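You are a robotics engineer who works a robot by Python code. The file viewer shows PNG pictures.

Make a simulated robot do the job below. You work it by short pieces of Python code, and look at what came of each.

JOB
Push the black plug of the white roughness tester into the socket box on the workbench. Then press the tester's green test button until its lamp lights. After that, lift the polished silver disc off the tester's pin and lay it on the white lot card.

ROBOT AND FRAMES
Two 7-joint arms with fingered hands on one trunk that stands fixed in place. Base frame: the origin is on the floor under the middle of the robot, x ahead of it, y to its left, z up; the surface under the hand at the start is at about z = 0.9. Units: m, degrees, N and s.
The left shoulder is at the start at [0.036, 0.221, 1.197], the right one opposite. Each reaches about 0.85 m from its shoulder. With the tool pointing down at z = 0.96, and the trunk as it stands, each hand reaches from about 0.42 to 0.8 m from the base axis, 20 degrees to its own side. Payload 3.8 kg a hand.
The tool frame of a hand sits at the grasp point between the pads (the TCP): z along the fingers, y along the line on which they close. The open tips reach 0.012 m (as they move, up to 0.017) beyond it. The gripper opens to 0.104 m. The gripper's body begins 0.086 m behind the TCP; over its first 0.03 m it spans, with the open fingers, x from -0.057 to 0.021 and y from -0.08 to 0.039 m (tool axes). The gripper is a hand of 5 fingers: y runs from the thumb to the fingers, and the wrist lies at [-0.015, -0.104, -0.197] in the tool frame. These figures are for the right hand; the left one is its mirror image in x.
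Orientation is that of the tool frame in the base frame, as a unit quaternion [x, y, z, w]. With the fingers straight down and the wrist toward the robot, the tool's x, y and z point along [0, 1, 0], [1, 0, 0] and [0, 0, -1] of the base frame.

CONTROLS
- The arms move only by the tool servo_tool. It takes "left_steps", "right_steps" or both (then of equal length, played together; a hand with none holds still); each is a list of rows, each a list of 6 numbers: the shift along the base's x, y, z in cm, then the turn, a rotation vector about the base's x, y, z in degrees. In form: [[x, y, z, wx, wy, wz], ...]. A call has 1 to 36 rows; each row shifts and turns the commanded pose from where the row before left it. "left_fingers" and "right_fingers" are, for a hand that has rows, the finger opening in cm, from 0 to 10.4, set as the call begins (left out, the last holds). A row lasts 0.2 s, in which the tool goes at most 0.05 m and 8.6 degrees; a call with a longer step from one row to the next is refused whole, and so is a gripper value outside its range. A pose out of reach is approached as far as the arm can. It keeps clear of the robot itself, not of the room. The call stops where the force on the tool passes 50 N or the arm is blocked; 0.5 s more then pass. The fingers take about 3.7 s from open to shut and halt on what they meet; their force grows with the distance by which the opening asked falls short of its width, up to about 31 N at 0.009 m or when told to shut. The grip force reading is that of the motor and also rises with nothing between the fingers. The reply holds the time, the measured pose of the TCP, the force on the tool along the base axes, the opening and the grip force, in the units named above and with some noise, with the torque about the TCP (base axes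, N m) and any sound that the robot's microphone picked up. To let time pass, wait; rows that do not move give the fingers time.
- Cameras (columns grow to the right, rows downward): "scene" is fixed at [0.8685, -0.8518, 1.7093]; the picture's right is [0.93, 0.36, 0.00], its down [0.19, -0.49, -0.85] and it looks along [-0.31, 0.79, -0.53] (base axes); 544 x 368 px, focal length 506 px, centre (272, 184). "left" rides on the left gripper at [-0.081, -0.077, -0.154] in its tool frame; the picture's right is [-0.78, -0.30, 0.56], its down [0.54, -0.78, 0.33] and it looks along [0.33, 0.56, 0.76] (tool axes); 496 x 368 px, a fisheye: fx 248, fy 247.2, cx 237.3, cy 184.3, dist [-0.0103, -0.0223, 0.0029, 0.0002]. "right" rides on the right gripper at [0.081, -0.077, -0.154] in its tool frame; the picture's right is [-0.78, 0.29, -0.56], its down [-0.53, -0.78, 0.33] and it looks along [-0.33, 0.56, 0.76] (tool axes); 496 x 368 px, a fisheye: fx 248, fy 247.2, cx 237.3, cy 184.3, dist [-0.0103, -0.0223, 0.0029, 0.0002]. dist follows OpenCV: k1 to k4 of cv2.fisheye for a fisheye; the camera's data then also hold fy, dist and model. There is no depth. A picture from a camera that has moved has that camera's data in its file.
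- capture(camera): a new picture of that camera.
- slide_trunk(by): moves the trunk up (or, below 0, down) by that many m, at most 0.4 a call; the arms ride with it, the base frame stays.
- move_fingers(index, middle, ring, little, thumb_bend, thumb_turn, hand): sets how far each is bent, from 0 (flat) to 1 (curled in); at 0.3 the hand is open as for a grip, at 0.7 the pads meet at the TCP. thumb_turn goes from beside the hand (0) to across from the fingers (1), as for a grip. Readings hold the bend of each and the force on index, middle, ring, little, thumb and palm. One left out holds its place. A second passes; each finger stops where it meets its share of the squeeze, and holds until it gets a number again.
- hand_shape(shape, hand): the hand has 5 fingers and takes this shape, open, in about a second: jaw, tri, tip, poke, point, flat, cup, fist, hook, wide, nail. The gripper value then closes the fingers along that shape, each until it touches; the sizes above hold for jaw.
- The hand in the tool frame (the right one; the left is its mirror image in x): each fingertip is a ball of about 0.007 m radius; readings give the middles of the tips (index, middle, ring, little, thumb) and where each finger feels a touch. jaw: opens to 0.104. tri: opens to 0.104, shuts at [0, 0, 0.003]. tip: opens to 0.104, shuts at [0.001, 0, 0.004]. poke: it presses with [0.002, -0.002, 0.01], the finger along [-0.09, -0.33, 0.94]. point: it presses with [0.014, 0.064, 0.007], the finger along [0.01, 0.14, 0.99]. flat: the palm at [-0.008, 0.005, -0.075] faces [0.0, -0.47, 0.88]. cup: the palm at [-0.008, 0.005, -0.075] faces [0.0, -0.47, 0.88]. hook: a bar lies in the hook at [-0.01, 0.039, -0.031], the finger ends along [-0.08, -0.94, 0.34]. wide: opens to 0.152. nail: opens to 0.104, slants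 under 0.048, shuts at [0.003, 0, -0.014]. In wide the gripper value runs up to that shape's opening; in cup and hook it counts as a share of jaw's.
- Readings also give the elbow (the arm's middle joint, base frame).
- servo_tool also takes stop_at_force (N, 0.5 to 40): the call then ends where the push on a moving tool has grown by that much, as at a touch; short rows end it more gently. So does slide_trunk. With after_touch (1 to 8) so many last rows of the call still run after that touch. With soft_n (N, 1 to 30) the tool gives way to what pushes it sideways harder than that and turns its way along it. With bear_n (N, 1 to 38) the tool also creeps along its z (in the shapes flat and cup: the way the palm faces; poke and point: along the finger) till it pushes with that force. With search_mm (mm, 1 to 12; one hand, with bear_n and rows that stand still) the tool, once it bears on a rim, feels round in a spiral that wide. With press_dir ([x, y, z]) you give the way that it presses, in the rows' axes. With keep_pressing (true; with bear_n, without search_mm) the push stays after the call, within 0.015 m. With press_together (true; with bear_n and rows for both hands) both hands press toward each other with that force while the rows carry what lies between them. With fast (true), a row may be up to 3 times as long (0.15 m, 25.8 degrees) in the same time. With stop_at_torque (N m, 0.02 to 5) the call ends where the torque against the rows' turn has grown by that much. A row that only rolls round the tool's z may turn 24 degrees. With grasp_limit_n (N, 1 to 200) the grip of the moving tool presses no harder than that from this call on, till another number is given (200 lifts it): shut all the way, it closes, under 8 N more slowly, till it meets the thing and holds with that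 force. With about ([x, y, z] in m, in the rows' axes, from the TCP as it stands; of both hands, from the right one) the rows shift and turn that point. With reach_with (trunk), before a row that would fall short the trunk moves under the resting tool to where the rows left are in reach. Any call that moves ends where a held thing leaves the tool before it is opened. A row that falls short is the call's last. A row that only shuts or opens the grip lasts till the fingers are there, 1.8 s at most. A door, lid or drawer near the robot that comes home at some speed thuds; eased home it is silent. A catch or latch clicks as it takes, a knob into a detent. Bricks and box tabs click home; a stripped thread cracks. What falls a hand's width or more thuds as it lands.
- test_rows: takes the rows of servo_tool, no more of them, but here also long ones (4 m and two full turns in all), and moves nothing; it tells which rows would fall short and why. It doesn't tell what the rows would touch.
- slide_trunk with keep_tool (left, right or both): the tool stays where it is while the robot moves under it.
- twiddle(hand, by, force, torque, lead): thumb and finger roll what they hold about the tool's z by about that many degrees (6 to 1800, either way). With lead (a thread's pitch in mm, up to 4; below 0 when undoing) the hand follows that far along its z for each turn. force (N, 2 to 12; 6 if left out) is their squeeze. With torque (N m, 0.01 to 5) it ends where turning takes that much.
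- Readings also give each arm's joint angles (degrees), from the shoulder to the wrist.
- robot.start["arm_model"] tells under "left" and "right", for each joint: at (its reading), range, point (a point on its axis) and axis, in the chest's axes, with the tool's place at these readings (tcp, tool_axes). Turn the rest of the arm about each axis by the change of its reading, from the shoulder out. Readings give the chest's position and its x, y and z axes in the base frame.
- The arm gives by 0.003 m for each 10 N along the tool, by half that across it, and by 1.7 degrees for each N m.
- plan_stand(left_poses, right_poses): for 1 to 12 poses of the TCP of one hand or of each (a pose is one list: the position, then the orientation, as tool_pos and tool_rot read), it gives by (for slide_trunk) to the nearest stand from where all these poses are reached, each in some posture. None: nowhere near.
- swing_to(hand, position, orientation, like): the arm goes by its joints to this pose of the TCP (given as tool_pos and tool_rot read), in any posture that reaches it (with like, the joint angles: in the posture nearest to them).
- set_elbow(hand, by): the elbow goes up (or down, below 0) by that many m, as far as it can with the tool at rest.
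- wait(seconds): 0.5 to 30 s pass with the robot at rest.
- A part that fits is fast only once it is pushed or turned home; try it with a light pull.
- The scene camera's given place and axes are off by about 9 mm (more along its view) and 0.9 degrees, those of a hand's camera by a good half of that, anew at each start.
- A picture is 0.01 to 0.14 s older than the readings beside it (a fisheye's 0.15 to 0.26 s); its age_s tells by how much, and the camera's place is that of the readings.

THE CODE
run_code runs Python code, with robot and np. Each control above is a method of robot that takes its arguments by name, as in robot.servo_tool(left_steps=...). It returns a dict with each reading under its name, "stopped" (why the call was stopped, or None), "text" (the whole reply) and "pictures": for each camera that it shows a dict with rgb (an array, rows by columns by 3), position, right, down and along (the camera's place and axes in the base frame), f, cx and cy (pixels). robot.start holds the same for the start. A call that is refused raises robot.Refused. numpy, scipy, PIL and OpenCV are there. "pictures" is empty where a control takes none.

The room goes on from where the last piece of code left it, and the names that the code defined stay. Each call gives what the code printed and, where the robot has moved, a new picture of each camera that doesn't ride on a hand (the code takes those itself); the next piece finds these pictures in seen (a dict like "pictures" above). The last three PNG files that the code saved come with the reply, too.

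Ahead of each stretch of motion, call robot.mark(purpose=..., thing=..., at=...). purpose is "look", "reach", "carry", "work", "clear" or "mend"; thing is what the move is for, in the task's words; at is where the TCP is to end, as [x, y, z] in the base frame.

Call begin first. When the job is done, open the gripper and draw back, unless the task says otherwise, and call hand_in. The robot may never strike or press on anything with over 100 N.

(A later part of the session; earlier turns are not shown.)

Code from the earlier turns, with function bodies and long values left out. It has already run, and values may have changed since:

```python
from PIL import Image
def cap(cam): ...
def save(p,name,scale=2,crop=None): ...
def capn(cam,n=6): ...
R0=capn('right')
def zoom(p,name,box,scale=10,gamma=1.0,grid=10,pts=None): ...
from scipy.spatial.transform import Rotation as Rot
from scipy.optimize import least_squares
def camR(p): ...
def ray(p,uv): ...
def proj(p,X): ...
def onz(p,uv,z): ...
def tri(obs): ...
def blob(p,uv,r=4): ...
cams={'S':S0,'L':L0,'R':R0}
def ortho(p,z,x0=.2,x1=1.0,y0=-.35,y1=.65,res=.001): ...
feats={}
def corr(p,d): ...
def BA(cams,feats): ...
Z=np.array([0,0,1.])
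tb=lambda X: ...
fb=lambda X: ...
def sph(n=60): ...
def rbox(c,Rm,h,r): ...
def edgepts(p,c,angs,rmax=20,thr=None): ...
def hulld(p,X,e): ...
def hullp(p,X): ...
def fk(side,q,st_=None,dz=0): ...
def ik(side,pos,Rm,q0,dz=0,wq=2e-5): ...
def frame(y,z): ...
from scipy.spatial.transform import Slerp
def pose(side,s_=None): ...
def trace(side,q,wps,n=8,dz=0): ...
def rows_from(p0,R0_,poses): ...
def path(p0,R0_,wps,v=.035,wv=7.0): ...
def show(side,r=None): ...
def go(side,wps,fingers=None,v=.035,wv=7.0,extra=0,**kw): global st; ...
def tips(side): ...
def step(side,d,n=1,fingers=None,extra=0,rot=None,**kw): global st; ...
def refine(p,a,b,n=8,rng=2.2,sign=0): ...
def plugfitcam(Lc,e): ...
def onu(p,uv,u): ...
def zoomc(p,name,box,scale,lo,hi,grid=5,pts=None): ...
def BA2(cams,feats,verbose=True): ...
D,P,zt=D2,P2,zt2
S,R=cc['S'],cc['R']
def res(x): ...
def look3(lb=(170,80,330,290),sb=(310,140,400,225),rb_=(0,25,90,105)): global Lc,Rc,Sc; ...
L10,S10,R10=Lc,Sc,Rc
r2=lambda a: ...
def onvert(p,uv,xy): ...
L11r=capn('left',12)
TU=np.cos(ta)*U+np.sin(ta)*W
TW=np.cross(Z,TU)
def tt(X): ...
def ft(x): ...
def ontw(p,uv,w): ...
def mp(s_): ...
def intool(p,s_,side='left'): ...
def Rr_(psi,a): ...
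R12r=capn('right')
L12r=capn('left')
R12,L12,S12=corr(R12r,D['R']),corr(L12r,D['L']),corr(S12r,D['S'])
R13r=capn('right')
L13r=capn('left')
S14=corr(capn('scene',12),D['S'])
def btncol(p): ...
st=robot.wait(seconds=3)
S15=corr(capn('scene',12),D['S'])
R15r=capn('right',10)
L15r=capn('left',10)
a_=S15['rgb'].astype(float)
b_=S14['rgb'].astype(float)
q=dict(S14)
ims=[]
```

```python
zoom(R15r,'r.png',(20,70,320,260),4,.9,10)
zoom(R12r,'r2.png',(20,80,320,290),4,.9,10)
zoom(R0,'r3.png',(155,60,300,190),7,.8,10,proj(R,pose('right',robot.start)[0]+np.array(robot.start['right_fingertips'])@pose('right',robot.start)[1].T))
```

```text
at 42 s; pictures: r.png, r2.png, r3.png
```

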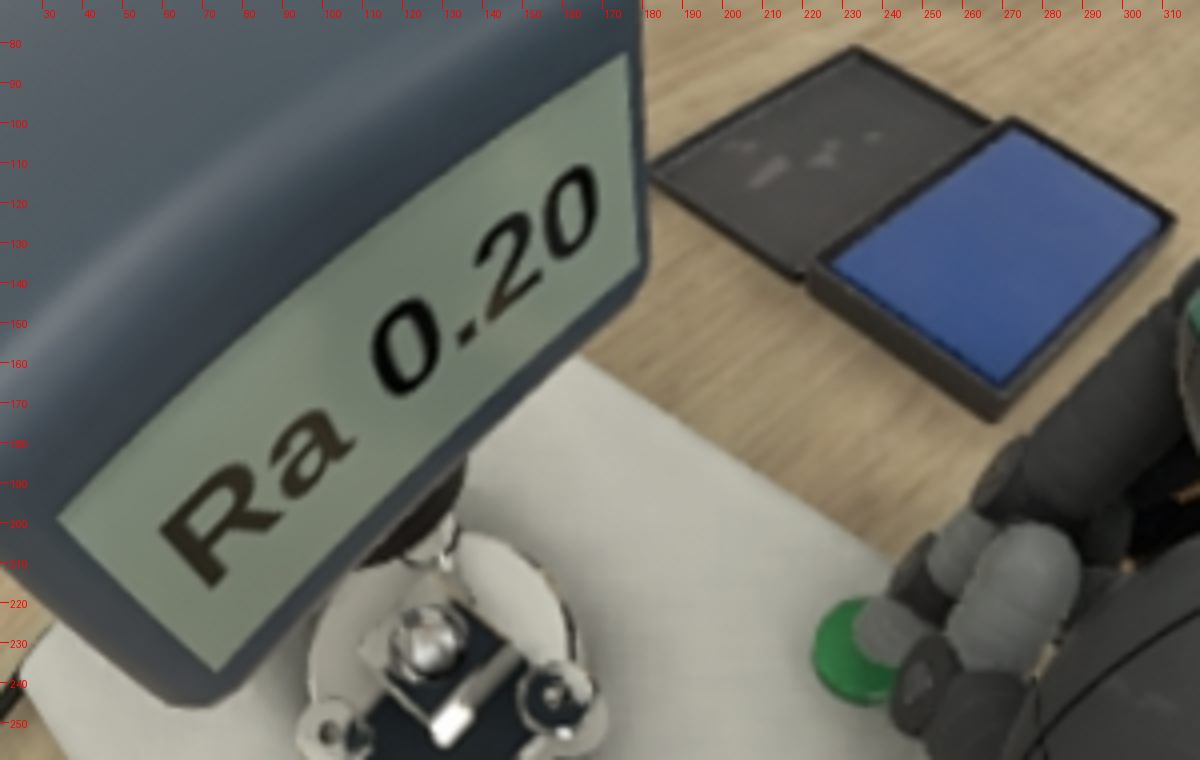

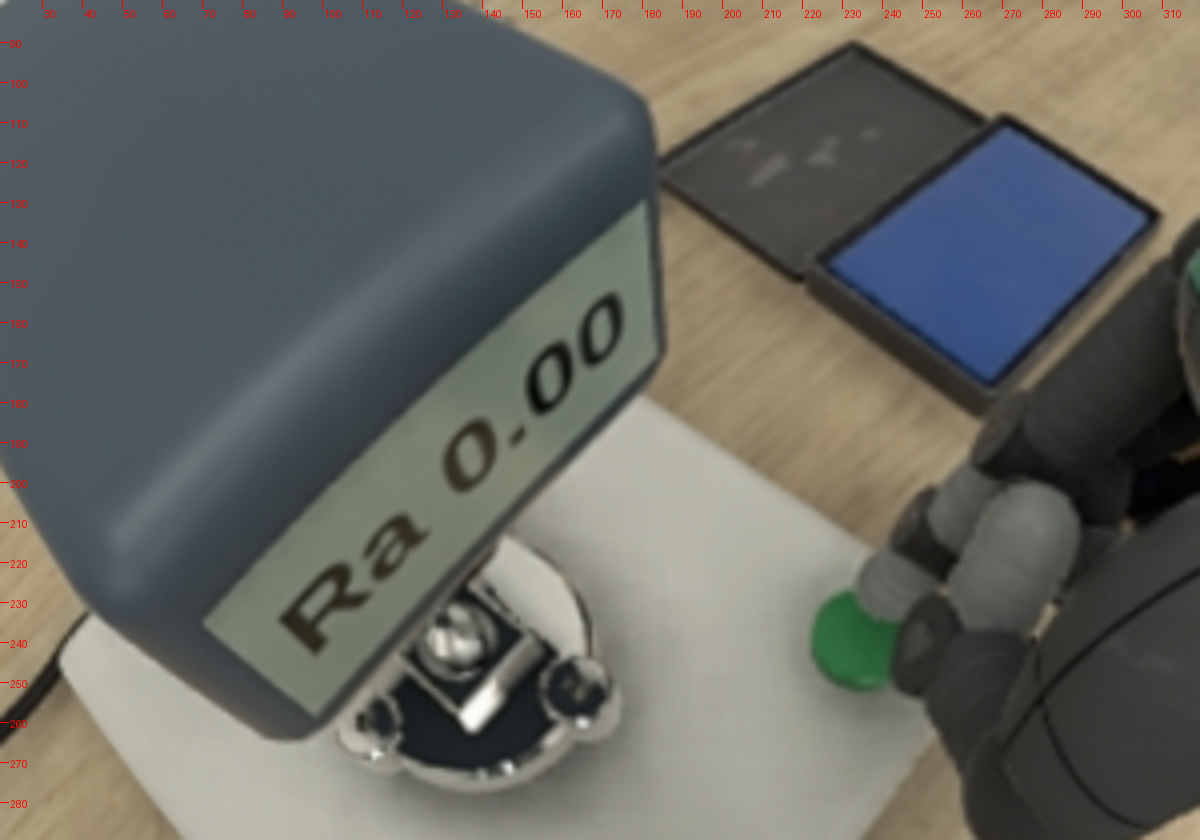

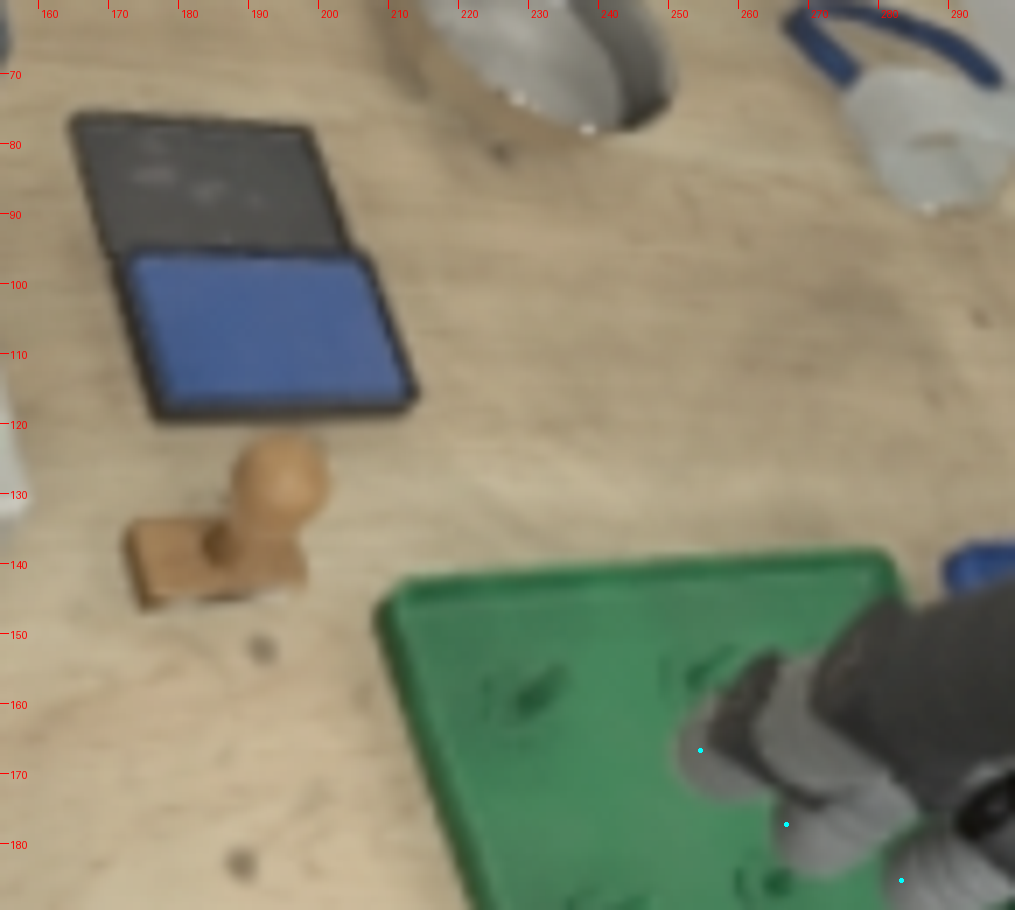

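```python
def uncorr(p,d):
    q=dict(p);R2=camR(p);R_=R2@Rot.from_rotvec(d[3:]).as_matrix().T;q['position']=p['position']-R_@d[:3];q['right'],q['down'],q['along']=R_.T;return q
cams['R10']=uncorr(R10,D['R']);cams['R12']=R12r;cams['R15']=R15r;cams['L11']=L11r
for n in ('k0','k1','k2','k3','k4','k5','k7','k8'): feats[n][0]['R10']=blob(R10,feats[n][0]['R'])
feats['k5'][0]['L11']=None;del feats['k5'][0]['L11']
feats['pBR'][0]['L11']=(336.3,220.3)
feats['nTL']=(dict(S=(348.6,192),R10=(125.3,71.3),R12=(69.7,235.3),R15=(33.3,199)),False,.6)
feats['nTR']=(dict(S=(362.3,201.7),R10=(152.5,69.4),R12=(181,128.3),R15=(176.3,81.8)),False,.6)
feats['nBR']=(dict(S=(361.6,210.5),R10=(147.6,78.3),R12=(183.7,168.3),R15=(179.4,135.3)),False,.6)
feats['nBL']=(dict(S=(348,200.2),R10=(121.6,80),R12=(98,258.7),R15=(73.7,237.4)),False,.6)
feats['nbtn']=(dict(S=(358.2,261.6),R10=(148.2,120.6),L11=(224.5,20.8),R12=(233.5,238.2)),False,.5)
feats['nlugL']=(dict(S=(359.5,230.5),R10=(105.8,99),R15=(101.6,252.7),R12=(110.3,260.3)),False,.6)
feats['nlugF']=(dict(R15=(158.3,243.2),R12=(163.6,251),R10=(124.6,106.3)),False,.7)
feats['pad1']=(dict(R=(172.7,96),R15=(227,135.5),R12=(226.3,145.3),L=(319.8,50.8)),False,.6)
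feats['pad2']=(dict(R=(206.3,96.5),R15=(272.5,101.3),R12=(271,110.5),L=(324.3,30)),False,.6)
feats['pad3']=(dict(R=(212.6,115.8),R15=(309.5,124.3),R12=(306,133.5),L=(343.6,28.3)),False,.6)
feats['pad4']=(dict(R=(178.3,117),R15=(269.5,165.5),R12=(267,175),L=(340.8,50.5)),False,.6)
feats['stamp'][0]['L11']=(197,5.3)
D3,P3,zt3,cc3=BA2(cams,feats)
for n in P3:
    if n[0]=='n': print(n,tt(P3[n]))
rim=np.array([tt(onz(cc3['R15'],uv,.9515))[:2] for uv in [(96.5,236),(98.5,226),(102.5,218),(139,202.7),(147,205.5),(155,211.5),(161,220),(163.5,230),(148,261.5),(139,266.5),(129,267.5),(119,265.5)]])
s=least_squares(lambda x:np.linalg.norm(rim-x[:2],axis=1)-x[2],[0,0,.026],x_scale=.01);print('disc',s.x,s.fun);dfit=s.x
for uv in [(101.6,252.7),(158.3,243.2),(126.5,203)]:
    x=tt(onz(cc3['R15'],uv,.954))[:2]-dfit[:2];print(np.degrees(np.arctan2(x[1],x[0])),np.linalg.norm(x))
p0,R0m=pose('right',robot.start);print(proj(corr(R0,D3['R']),p0+np.array(robot.start['right_fingertips'])@R0m.T))
```

```text
cost 50.40588776287537 177 zt 0.8995872966126928 0.0016694338125572874
S [0.0008 0.0003 0.0085] [-0.4279 -0.1961  0.0131]
L [-0.0044  0.0004  0.0029] [ 0.0045 -0.0871  0.9601]
R [-0.0062  0.0053  0.0011] [-0.1803 -0.2821 -0.1051]
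  L [-0.      0.0005 -0.0005] [0.1  0.06 0.09]
  R [-0.0002  0.0004  0.0005] [ 0.02 -0.01 -0.02]
  L1 [-0.0005  0.0007  0.0002] [-0.11 -0.04  0.09]
  L2 [ 0.0001 -0.0005 -0.0003] [ 0.04 -0.01  0.05]
  L4 [-0.0003 -0.0008 -0.0003] [ 0.09 -0.06 -0.03]
  R10 [ 0.0007  0.001  -0.0002] [0.11 0.06 0.01]
  R12 [-0.0007  0.0006 -0.0002] [-0.16 -0.1  -0.04]
  R15 [-0.0006 -0.0013  0.0001] [-0.01 -0.    0.03]
  L11 [0.0003 0.0002 0.0011] [-0.13  0.03 -0.02]
k0 [ 0.3826 -0.364   0.8995] {'S': [-0.1, -0.1], 'R': [0.0, -0.1], 'L': [0.1, 0.1], 'R10': [0.1, -0.1]}
k1 [ 0.3233 -0.3674  0.8996] {'S': [0.0, -0.1], 'R': [0.0, -0.0], 'L': [-0.0, 0.1], 'R10': [0.1, 0.0]}
k2 [ 0.3956 -0.5635  0.8995] {'S': [0.1, -0.1], 'R': [-0.1, 0.0], 'L': [0.1, 0.0], 'R10': [0.1, -0.0]}
k3 [ 0.4677 -0.5967  0.8995] {'S': [-0.1, -0.1], 'R': [-0.0, -0.1], 'L': [-0.0, -0.1], 'R10': [0.1, 0.1]}
k4 [ 0.2829 -0.4747  0.8995] {'S': [0.2, -0.2], 'R': [-0.0, 0.0], 'L': [0.1, -0.1], 'R10': [0.1, 0.2]}
k5 [ 0.7362 -0.3721  0.8995] {'R': [0.1, 0.1], 'L': [-0.2, -0.1], 'L1': [0.0, 0.1], 'L2': [0.1, 0.1], 'R10': [-0.3, -0.5]}
c0 [ 0.301  -0.4001  0.8996] {'S': [-0.1, 0.1], 'R': [0.0, -0.2], 'L': [0.1, 0.1]}
c1 [ 0.3772 -0.3985  0.8997] {'S': [0.0, 0.4], 'R': [0.1, -0.1], 'L': [0.0, 0.5]}
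c2 [ 0.379  -0.5248  0.8997] {'S': [0.4, 0.3], 'R': [-0.1, 0.3], 'L': [-0.0, 0.3]}
c3 [ 0.3045 -0.5266  0.8997] {'S': [-0.5, 0.5], 'R': [-0.2, -0.3], 'L': [-0.3, 0.2]}
btn [ 0.5334 -0.4911  0.9427] {'S': [-0.2, 0.1], 'L': [-0.3, -0.0], 'R': [0.0, 0.1]}
dTL [ 0.5548 -0.4122  1.0822] {'S': [0.1, -0.5], 'R': [0.4, 0.2], 'L': [-0.0, 0.5]}
dTR [ 0.5547 -0.4593  1.0812] {'S': [0.2, 0.4], 'R': [-0.7, 0.0], 'L': [0.1, -0.8]}
dBR [ 0.5555 -0.4592  1.0573] {'S': [-0.3, 0.3], 'R': [-0.2, 0.0], 'L': [-0.4, -0.3]}
dBL [ 0.555  -0.412   1.0585] {'S': [0.0, -0.3], 'R': [0.3, 0.2], 'L': [-0.1, 0.3]}
bFL [ 0.5128 -0.3578  0.933 ] {'S': [0.1, -0.3], 'L': [-0.2, 0.2], 'R': [0.4, 0.3]}
bFR [ 0.5121 -0.5123  0.9327] {'S': [0.3, -0.2], 'L': [-0.1, -0.2], 'R': [-0.2, 0.5]}
hL [ 0.7742 -0.1947  0.9654] {'S': [-0.0, 0.1], 'R': [-0.0, -0.1]}
hR [ 0.7733 -0.2138  0.9658] {'S': [-0.0, 0.1], 'R': [-0.1, -0.1], 'L1': [-0.1, 0.1], 'L2': [0.1, -0.1]}
stamp [ 0.4987 -0.5843  0.9609] {'S': [0.1, 0.1], 'L': [0.2, 0.2], 'R': [-0.1, 0.4], 'L11': [-0.2, 0.5]}
pTR [ 0.7743 -0.2457  1.0059] {'S': [0.0, 0.3], 'R': [-0.3, 0.2], 'L': [0.2, -0.5], 'L1': [-0.2, -0.1]}
pBR [ 0.7744 -0.2453  0.925 ] {'R': [-0.3, 0.0], 'L': [1.2, 0.5], 'L1': [0.1, -0.7], 'L2': [-0.5, -0.1], 'L4': [0.1, -0.0], 'L11': [-0.1, -0.5]}
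k7 [ 0.8187 -0.6065  0.8996] {'R': [-0.0, -0.0], 'L1': [0.1, 0.1], 'L2': [-0.1, -0.1], 'R10': [0.0, -0.1]}
k8 [ 0.8899 -0.6428  0.8996] {'R': [-0.1, -0.1], 'L1': [0.0, 0.1], 'L2': [-0.0, 0.0], 'R10': [0.1, -0.1]}
colTBL [ 0.6865 -0.4056  1.0862] {'S': [0.7, 0.8], 'L': [-0.3, 0.3], 'R': [0.4, 0.4], 'L1': [-0.7, 0.3], 'L4': [-1.3, -0.2]}
lugB [ 0.6146 -0.4537  0.9538] {'R': [-0.1, 0.1], 'L1': [0.0, -0.1]}
lugL [ 0.6    -0.4115  0.9532] {'R': [0.1, -0.1], 'L1': [-0.0, 0.1]}
lugF [ 0.5713 -0.4432  0.956 ] {'R': [-0.0, 0.0], 'L1': [0.0, -0.0]}
sc [ 0.7747 -0.2034  0.9652] {'S': [0.1, -0.0], 'R': [-0.3, -0.1], 'L4': [0.0, -0.1]}
nTL [ 0.5479 -0.4108  1.0812] {'S': [0.0, -0.5], 'R10': [-0.2, 0.6], 'R12': [-0.2, 0.1], 'R15': [0.2, -0.1]}
nTR [ 0.5527 -0.4592  1.0809] {'S': [-0.1, 0.4], 'R10': [-0.4, 0.5], 'R12': [-0.0, 0.0], 'R15': [-0.0, -0.2]}
nBR [ 0.5529 -0.4591  1.0583] {'S': [-0.3, 0.0], 'R10': [0.4, 0.2], 'R12': [0.1, -0.1], 'R15': [-0.2, 0.1]}
nBL [ 0.5485 -0.4105  1.0581] {'S': [0.0, -0.4], 'R10': [0.1, 0.9], 'R12': [0.0, -0.2], 'R15': [-0.1, 0.1]}
nbtn [ 0.5363 -0.4911  0.9423] {'S': [-0.1, -0.2], 'R10': [-0.3, -0.3], 'L11': [0.3, 0.4], 'R12': [0.4, 0.0]}
nlugL [ 0.5946 -0.4042  0.9508] {'S': [-0.0, 0.1], 'R10': [-0.2, -0.5], 'R15': [-0.0, 0.2], 'R12': [0.2, -0.1]}
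nlugF [ 0.5672 -0.4409  0.9559] {'R15': [0.2, -0.3], 'R12': [-0.2, 0.2], 'R10': [-0.2, -0.1]}
pad1 [ 0.6218 -0.5855  0.9145] {'R': [0.5, 0.0], 'R15': [-0.2, -0.2], 'R12': [-0.2, 0.3], 'L': [0.2, -0.3]}
pad2 [ 0.6229 -0.6877  0.9112] {'R': [-0.1, 0.3], 'R15': [0.3, -0.1], 'R12': [-0.3, -0.0], 'L': [-0.1, -0.1]}
pad3 [ 0.5604 -0.686   0.9113] {'R': [0.2, -0.2], 'R15': [0.0, 0.1], 'R12': [0.0, 0.0], 'L': [-0.1, 0.1]}
pad4 [ 0.5612 -0.5873  0.91  ] {'R': [1.0, -0.3], 'R15': [-0.1, 0.3], 'R12': [-0.4, 0.3], 'L': [0.2, -0.8]}
nTL [-0.0422  0.0268  1.0812]
nTR [-0.0426 -0.0218  1.0809]
nBR [-0.0425 -0.0218  1.0583]
nBL [-0.0415  0.027   1.0581]
nbtn [-0.0624 -0.0517  0.9423]
nlugL [0.005  0.0282 0.9508]
nlugF [-0.0262 -0.0053  0.9559]
disc [-0.0016  0.0026  0.0266] [ 0.0003  0.0001  0.0001 -0.0002 -0.0002 -0.0001  0.0002  0.0002  0.0002  0.0004 -0.0002 -0.0008]
78.87507667813789 0.02592728417407839
-161.74518993534238 0.025124426829628992
-42.920018490779476 0.024479051275502994
[[258.6084 165.1564]
 [270.6881 175.5617]
 [286.9525 183.5635]
 [312.5379 187.2605]
 [220.085  296.0267]]
at 42 s; pictures: none, as the robot has not moved
```

```python
D,P,zt=D3,P3,zt3
DC=ft([-.001,.0026,0])
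Rd=Rr_(8,45);pd=ft([-.008,-.001,.9475])
ppre=ft([-.058,-.006,.972])
robot.mark(purpose='clear',thing='green test button',at=ppre.tolist())
p,Rm=pose('right');sl=Slerp([0,1],Rot.from_matrix([Rm,Rd]))
go('right',[(p+Z*.016,sl(.1).as_matrix()),(ppre,Rd)],v=.02)
print([l for l in st['text'].split('\n') if 'heard' in l])
robot.mark(purpose='reach',thing='polished silver disc',at=pd.tolist())
st=robot.hand_shape(shape='tip',hand='right');show('right')
print(tt(tips('right')))
look3((60,0,300,140),(290,160,430,290),(0,0,496,368));st16=st;R16,L16=Rc,Lc
```

```text
t 43.5 stopped None | bench [ 0.5343 -0.4413  0.9729] F [ 0.7  0.4 -0.1] T [ 0.    0.01 -0.02] w 0.0 0.0
 ff [0.1, 0.0, 0.0, 0.0, 0.0, 0.1] bend [0.71, 0.93, 0.95, 0.96, 1.0, 1.0] q [77.1, 12.6, -79.1, 70.0, -153.7, 52.9, -63.0] elb [ 0.036 -0.402  1.109]
 tips [[0.0031, -0.0016, 0.0026], [-0.0091, -0.0048, -0.0478], [-0.0251, -0.0075, -0.0548], [-0.0377, -0.008, -0.0617], [0.0057, -0.0033, -0.0411]]
[]
t 44.4 stopped None | bench [ 0.5346 -0.4413  0.9731] F [ 0.6 -0.1 -0.1] T [ 0.05 -0.02  0.03] w 0.0973 0.0
 ff [0.1, 0.1, 0.0, 0.0, 0.0, 0.0] bend [0.31, 0.93, 0.95, 0.96, 0.33, 0.98] q [77.1, 12.6, -79.0, 69.9, -153.4, 52.8, -63.4] elb [ 0.036 -0.402  1.109]
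 tips [[-0.0007, 0.0569, 0.0027], [-0.0091, -0.0048, -0.0478], [-0.0251, -0.0075, -0.0548], [-0.0377, -0.008, -0.0617], [0.0001, -0.0572, 0.0041]]
[[-0.0484 -0.0609  0.9708]
 [-0.0981 -0.0054  1.0007]
 [-0.1146 -0.005   0.9944]
 [-0.1283 -0.0065  0.9904]
 [-0.0627  0.0523  0.9701]]
at 44 s; pictures: scene, l.png, s.png, r.png
```

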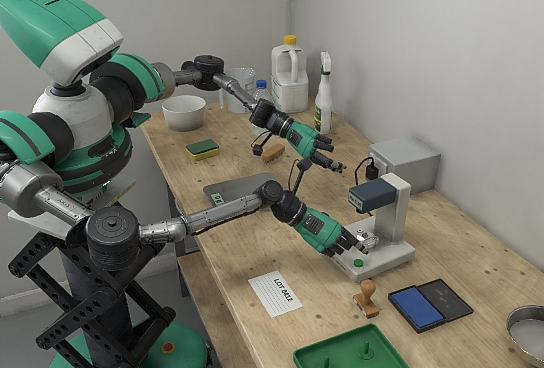

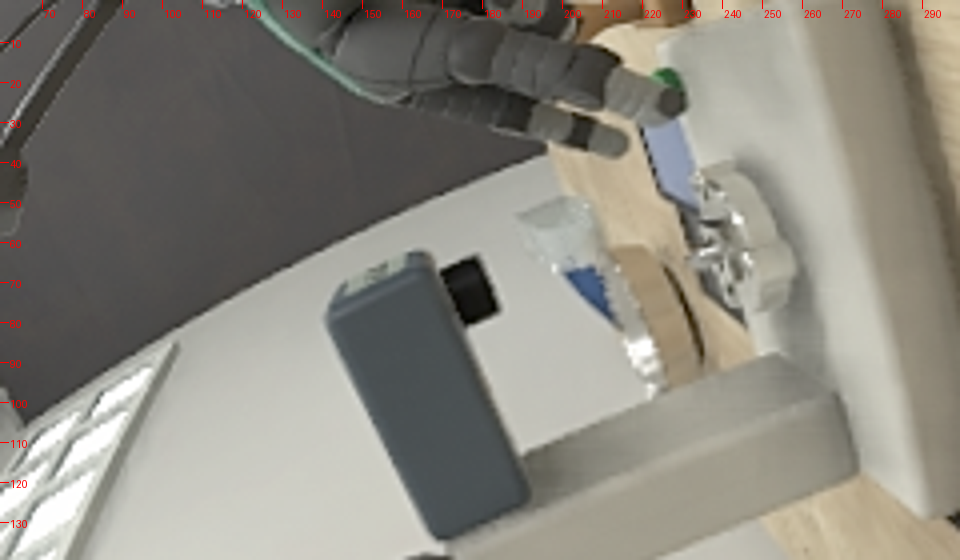

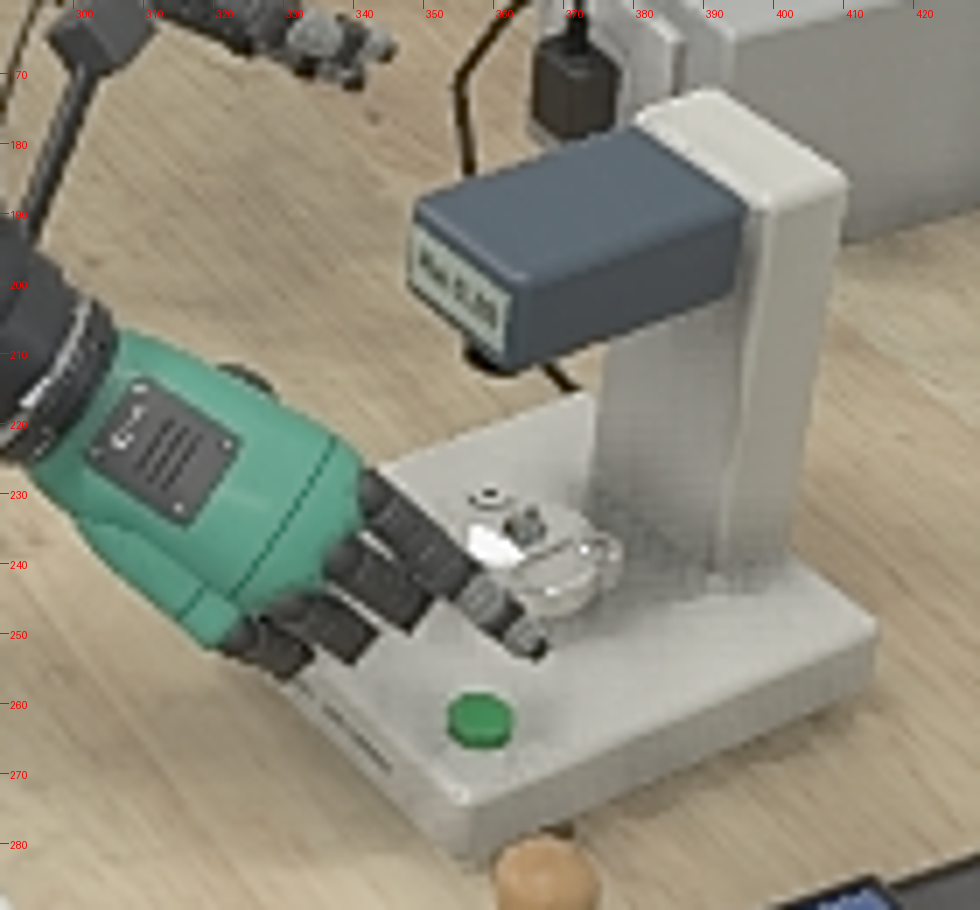

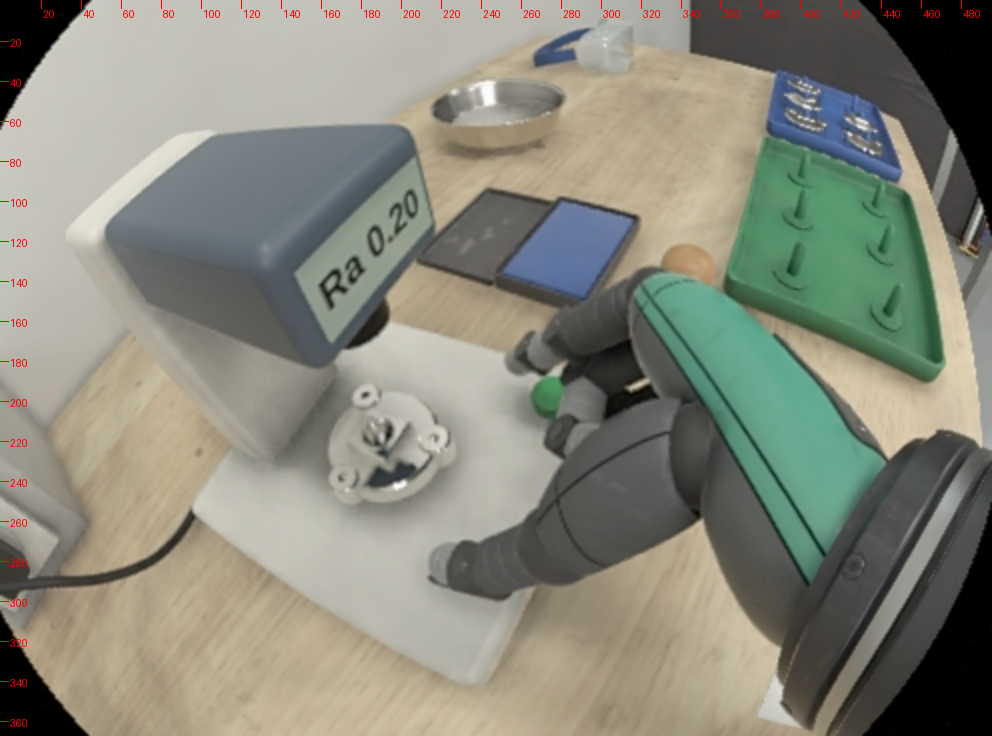

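```python
ang=np.radians(np.arange(0,360,15))
def discpts(c=np.zeros(3)):
    return ft(np.r_[np.c_[.0265*np.cos(ang),.0265*np.sin(ang),np.full(len(ang),.9505)],[[.0255*np.cos(a),.0255*np.sin(a),.953] for a in np.radians([78,198,-42])]]+c)
zoom(R16,'r0.png',(150,175,245,265),9,1,10,proj(R16,discpts()))
lug=np.array([tt(onz(R16,uv,.953)) for uv in [(171.5,237.8),(216.5,218.8),(183.3,197.3)]]);print(lug,lug.mean(0))
if np.linalg.norm(lug.mean(0)[:2])<.004:
    DC=ft(np.r_[lug.mean(0)[:2]*.6,0]);pd=ft([-.008,-.001,.9485])
    robot.mark(purpose='reach',thing='polished silver disc',at=pd.tolist())
    go('right',[(ft([-.022,-.002,.958]),Rd),(pd,Rd)],fingers=7.0,v=.012,stop_at_force=4)
    print(tt(tips('right')),[l for l in st['text'].split('\n') if 'heard' in l or 'touch' in l])
    look3((60,0,300,140),(290,160,430,290),(120,120,340,320));st17=st;R17,L17=Rc,Lc
    zoom(Rc,'r.png',(160,140,320,300),6,.8,10,proj(Rc,np.r_[discpts(),tips('right')[[0,4]]]))
```

```text
[[ 0.005   0.0251  0.953 ]
 [-0.024  -0.0076  0.953 ]
 [ 0.0187 -0.0167  0.953 ]] [-0.0001  0.0002  0.953 ]
t 47.2 stopped None | bench [ 0.5829 -0.4305  0.9463] F [-0.1 -0.1  1.6] T [ 0.01 -0.01 -0.05] w 0.071 0.1
 ff [0.1, 0.1, 0.0, 0.0, 0.2, 0.0] bend [0.43, 0.93, 0.95, 0.96, 0.42, 1.0] q [81.1, 0.0, -87.7, 49.5, -148.1, 43.2, -61.2] elb [ 0.086 -0.364  1.124]
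 tips [[-0.0004, 0.0424, 0.0037], [-0.0091, -0.0048, -0.0478], [-0.0253, -0.0071, -0.0557], [-0.0365, -0.0089, -0.0621], [0.0001, -0.0428, 0.0026]]
[[-0.0001 -0.0409  0.9432]
 [-0.0488 -0.0004  0.9738]
 [-0.066  -0.0005  0.968 ]
 [-0.0786 -0.0005  0.9646]
 [-0.0126  0.0433  0.9447]] []
at 47 s; pictures: scene, l.png, s.png, r.png
```

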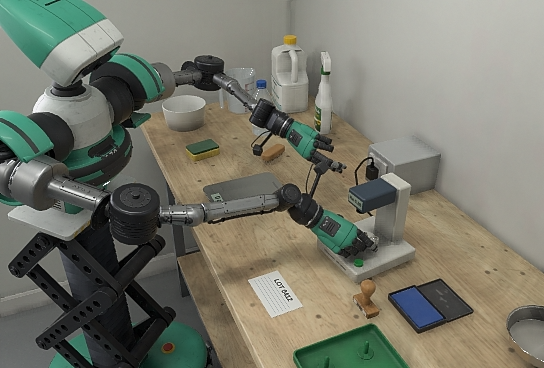

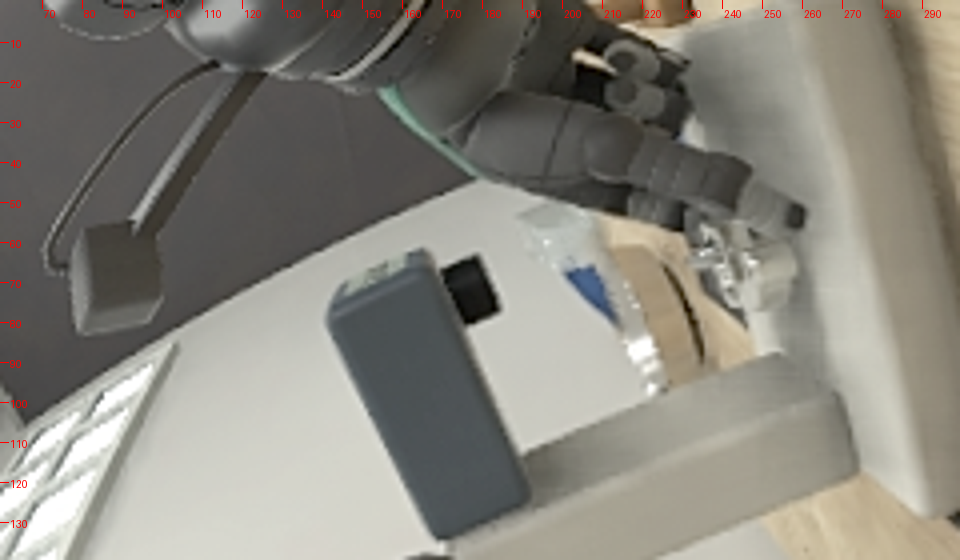

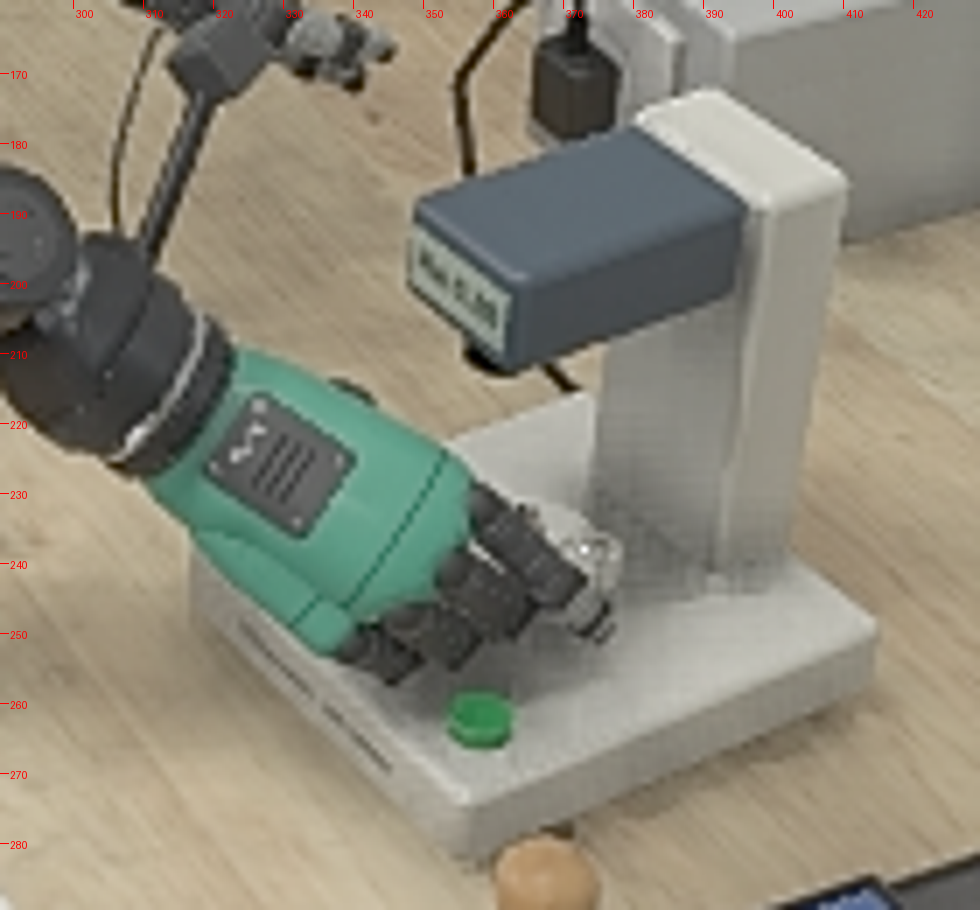

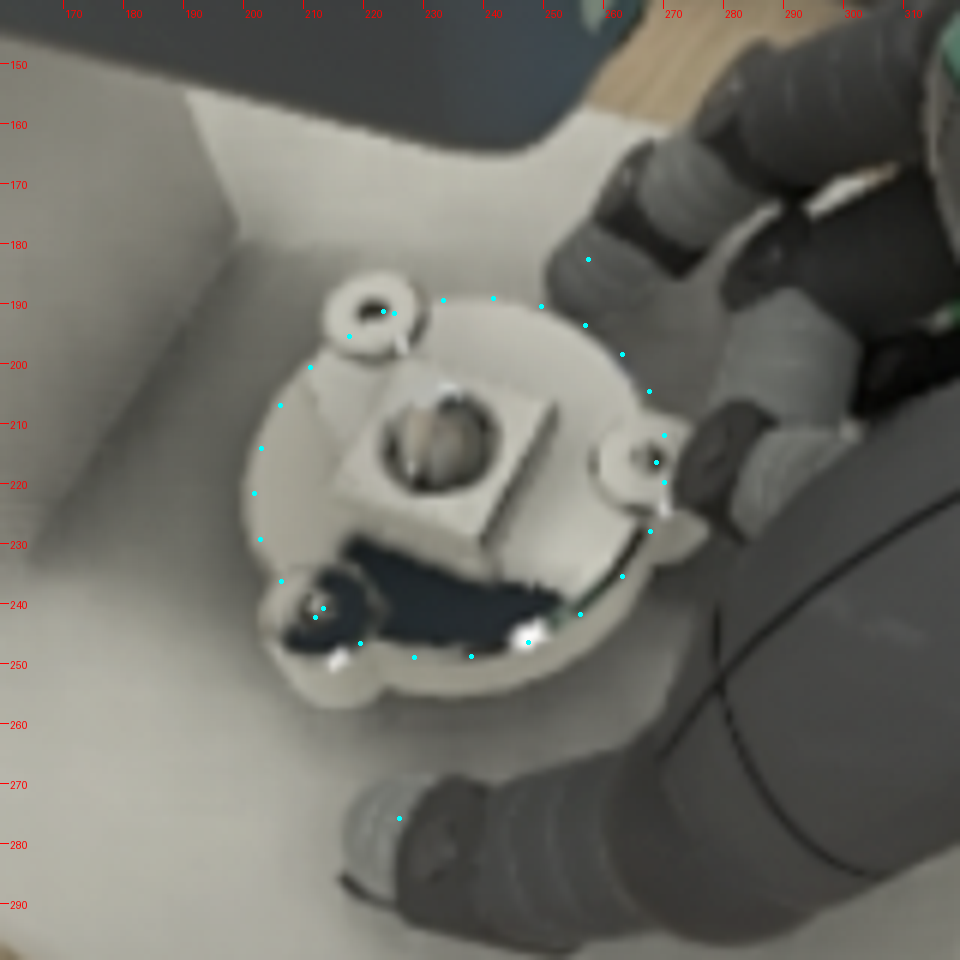

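```python
step('right',tb(.001*TU-.002*TW+.0015*Z),1,fingers=0,extra=6,grasp_limit_n=16)
print(tt(tips('right')),[l for l in st['text'].split('\n') if 'heard' in l or 'touch' in l or 'mean' in l])
look3((60,0,300,140),(290,160,430,290),(120,120,340,320));st18=st;R18,L18=Rc,Lc
zoom(Rc,'r.png',(160,140,320,300),6,.8,10,proj(Rc,np.r_[discpts(),tips('right')[[0,4]]]))
zoom(Lc,'l.png',(150,5,280,95),8,.8,10)
```

```text
t 49.0 stopped None | bench [ 0.5849 -0.4343  0.9479] F [-0.9 -0.3  0.1] T [-0.06  0.    0.02] w 0.0468 16.0
 ff [8.6, 0.0, 0.0, 0.0, 9.5, 0.0] bend [0.51, 0.94, 0.96, 0.98, 0.52, 1.0] q [81.2, -0.4, -87.5, 48.6, -147.6, 42.9, -61.9] elb [ 0.086 -0.359  1.126]
 tips [[0.0007, 0.0309, 0.0031], [-0.0093, -0.004, -0.0495], [-0.0251, -0.0064, -0.0577], [-0.0357, -0.0082, -0.0637], [-0.0007, -0.0308, 0.0023]]
[[ 0.0001 -0.0336  0.9461]
 [-0.0485 -0.0053  0.9765]
 [-0.0657 -0.0053  0.9712]
 [-0.0776 -0.0051  0.968 ]
 [-0.0101  0.0273  0.9459]] ['left_mean force: [-0.06, 0.13, 0.11]', 'right_mean force: [-0.12, 0.08, 0.4]', 'right_touch: [[0.0017, 0.0268, 0.005], -, -, -, [-0.0001, -0.0252, 0.0033]]']
at 49 s; pictures: scene, s.png, r.png, l.png
```

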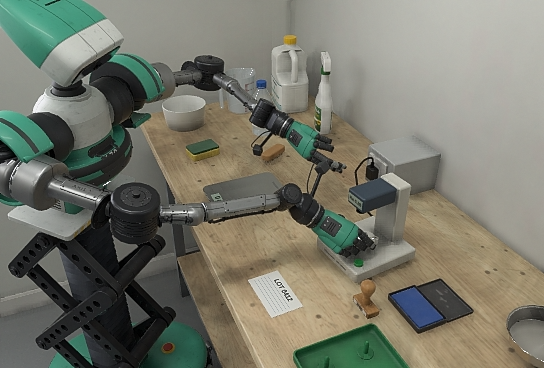

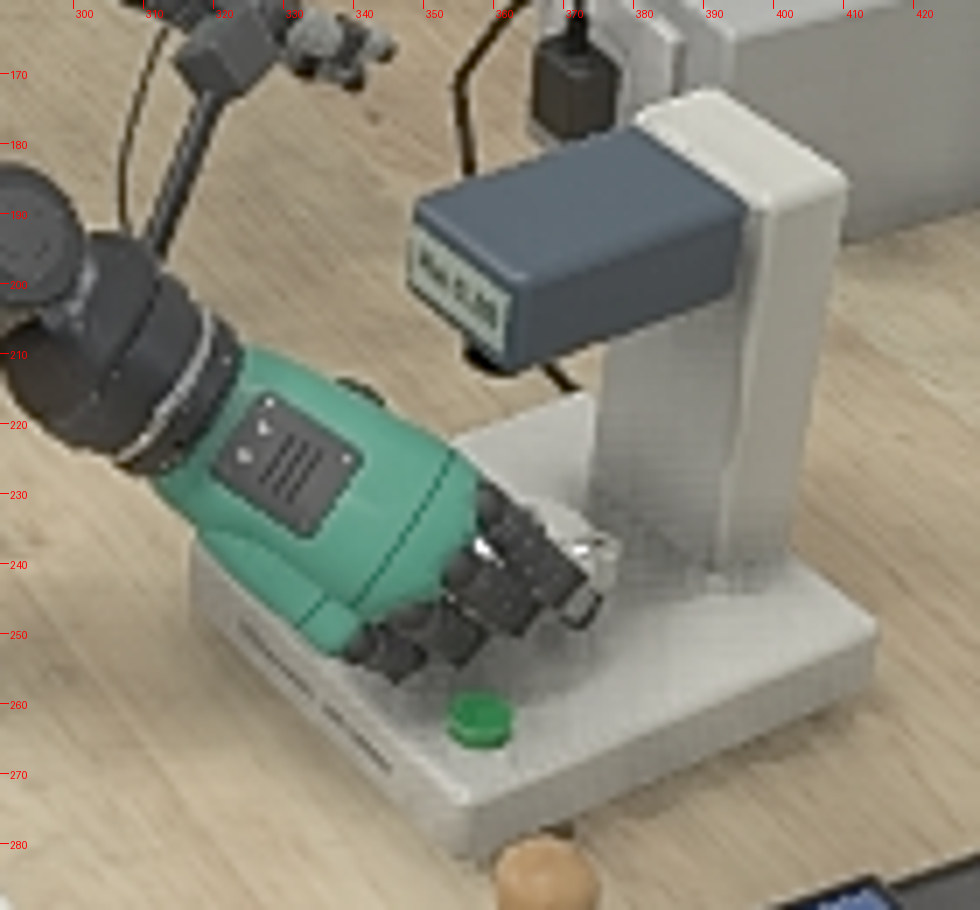

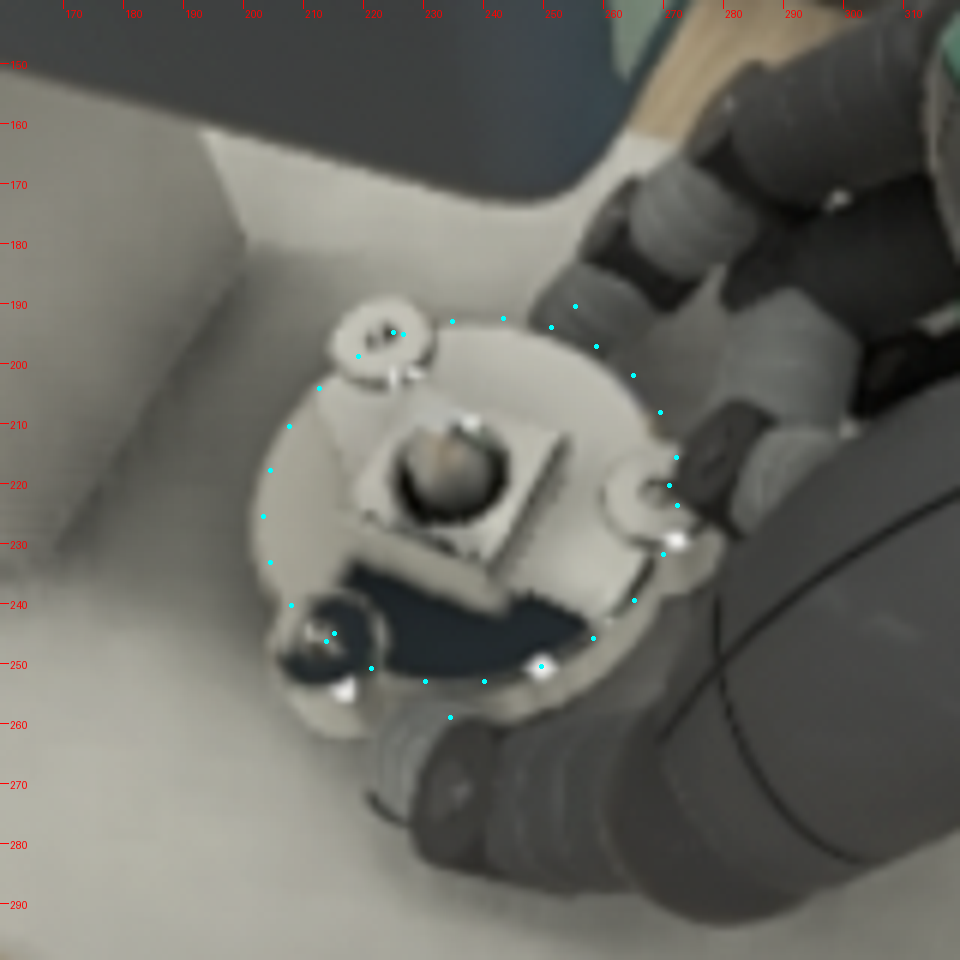

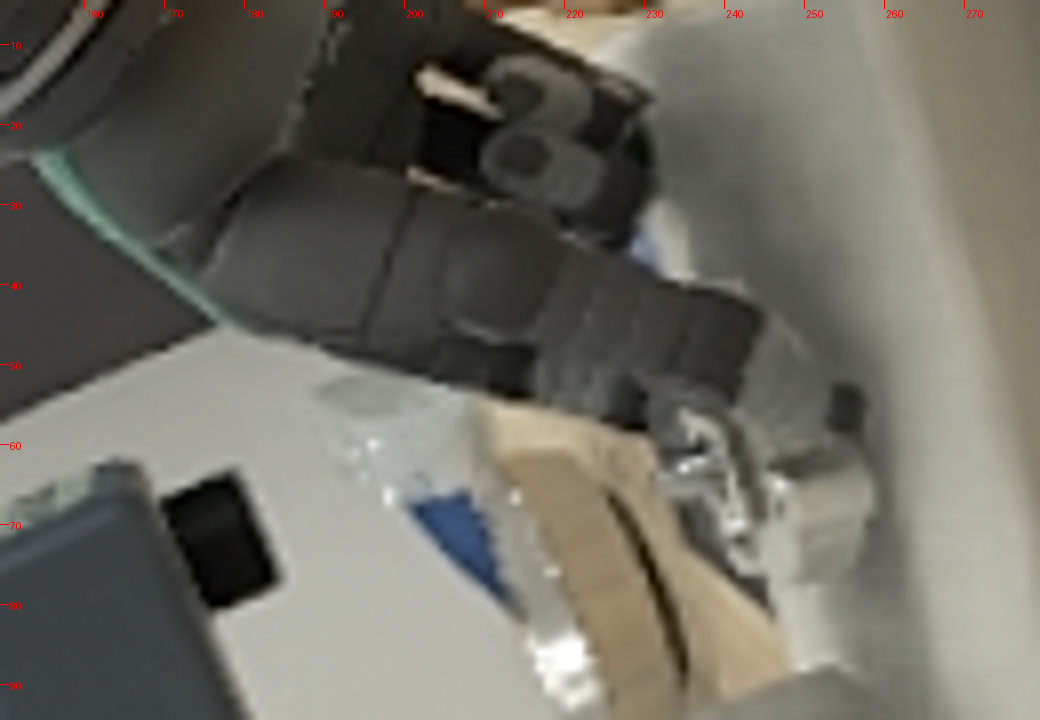

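```python
p18,R18m=pose('right')
disc_t=R18m.T@(ft([.001,0,.938])-p18);print('disc bottom centre in tool',disc_t)
robot.mark(purpose='carry',thing='polished silver disc (off the pin)',at=(p18+Z*.035).tolist())
step('right',[0,0,.02],5,grasp_limit_n=22,stop_at_force=7)
print(tt(tips('right')),[l for l in st['text'].split('\n') if 'heard' in l or 'touch' in l or 'mean' in l])
look3((150,5,280,95),(290,160,430,290),(160,140,320,300))
```

```text
disc bottom centre in tool [-0.0011 -0.0022  0.0129]
t 50.3 stopped None | bench [ 0.585  -0.4342  0.9676] F [ 0.6  0.2 -2.3] T [ 0.01  0.01 -0.03] w 0.0412 22.3
 ff [18.3, 0.1, 0.0, 0.1, 20.3, 0.0] bend [0.52, 1.0, 1.0, 1.0, 0.58, 1.0] q [83.0, 0.1, -86.8, 49.9, -145.9, 44.7, -63.2] elb [ 0.087 -0.365  1.137]
 tips [[-0.0025, 0.0301, 0.004], [-0.0092, -0.0037, -0.0578], [-0.0249, -0.0048, -0.0651], [-0.0375, -0.006, -0.0698], [-0.0008, -0.0304, 0.0027]]
[[-0.0015 -0.0329  0.9629]
 [-0.0541 -0.0063  1.0021]
 [-0.0703 -0.0075  0.9962]
 [-0.0826 -0.008   0.9907]
 [-0.0097  0.0271  0.9652]] ['right_touch: [[-0.0003, 0.0259, 0.0047], -, -, -, [-0.0007, -0.0248, 0.003]]']
at 50 s; pictures: scene, l.png, s.png, r.png
```

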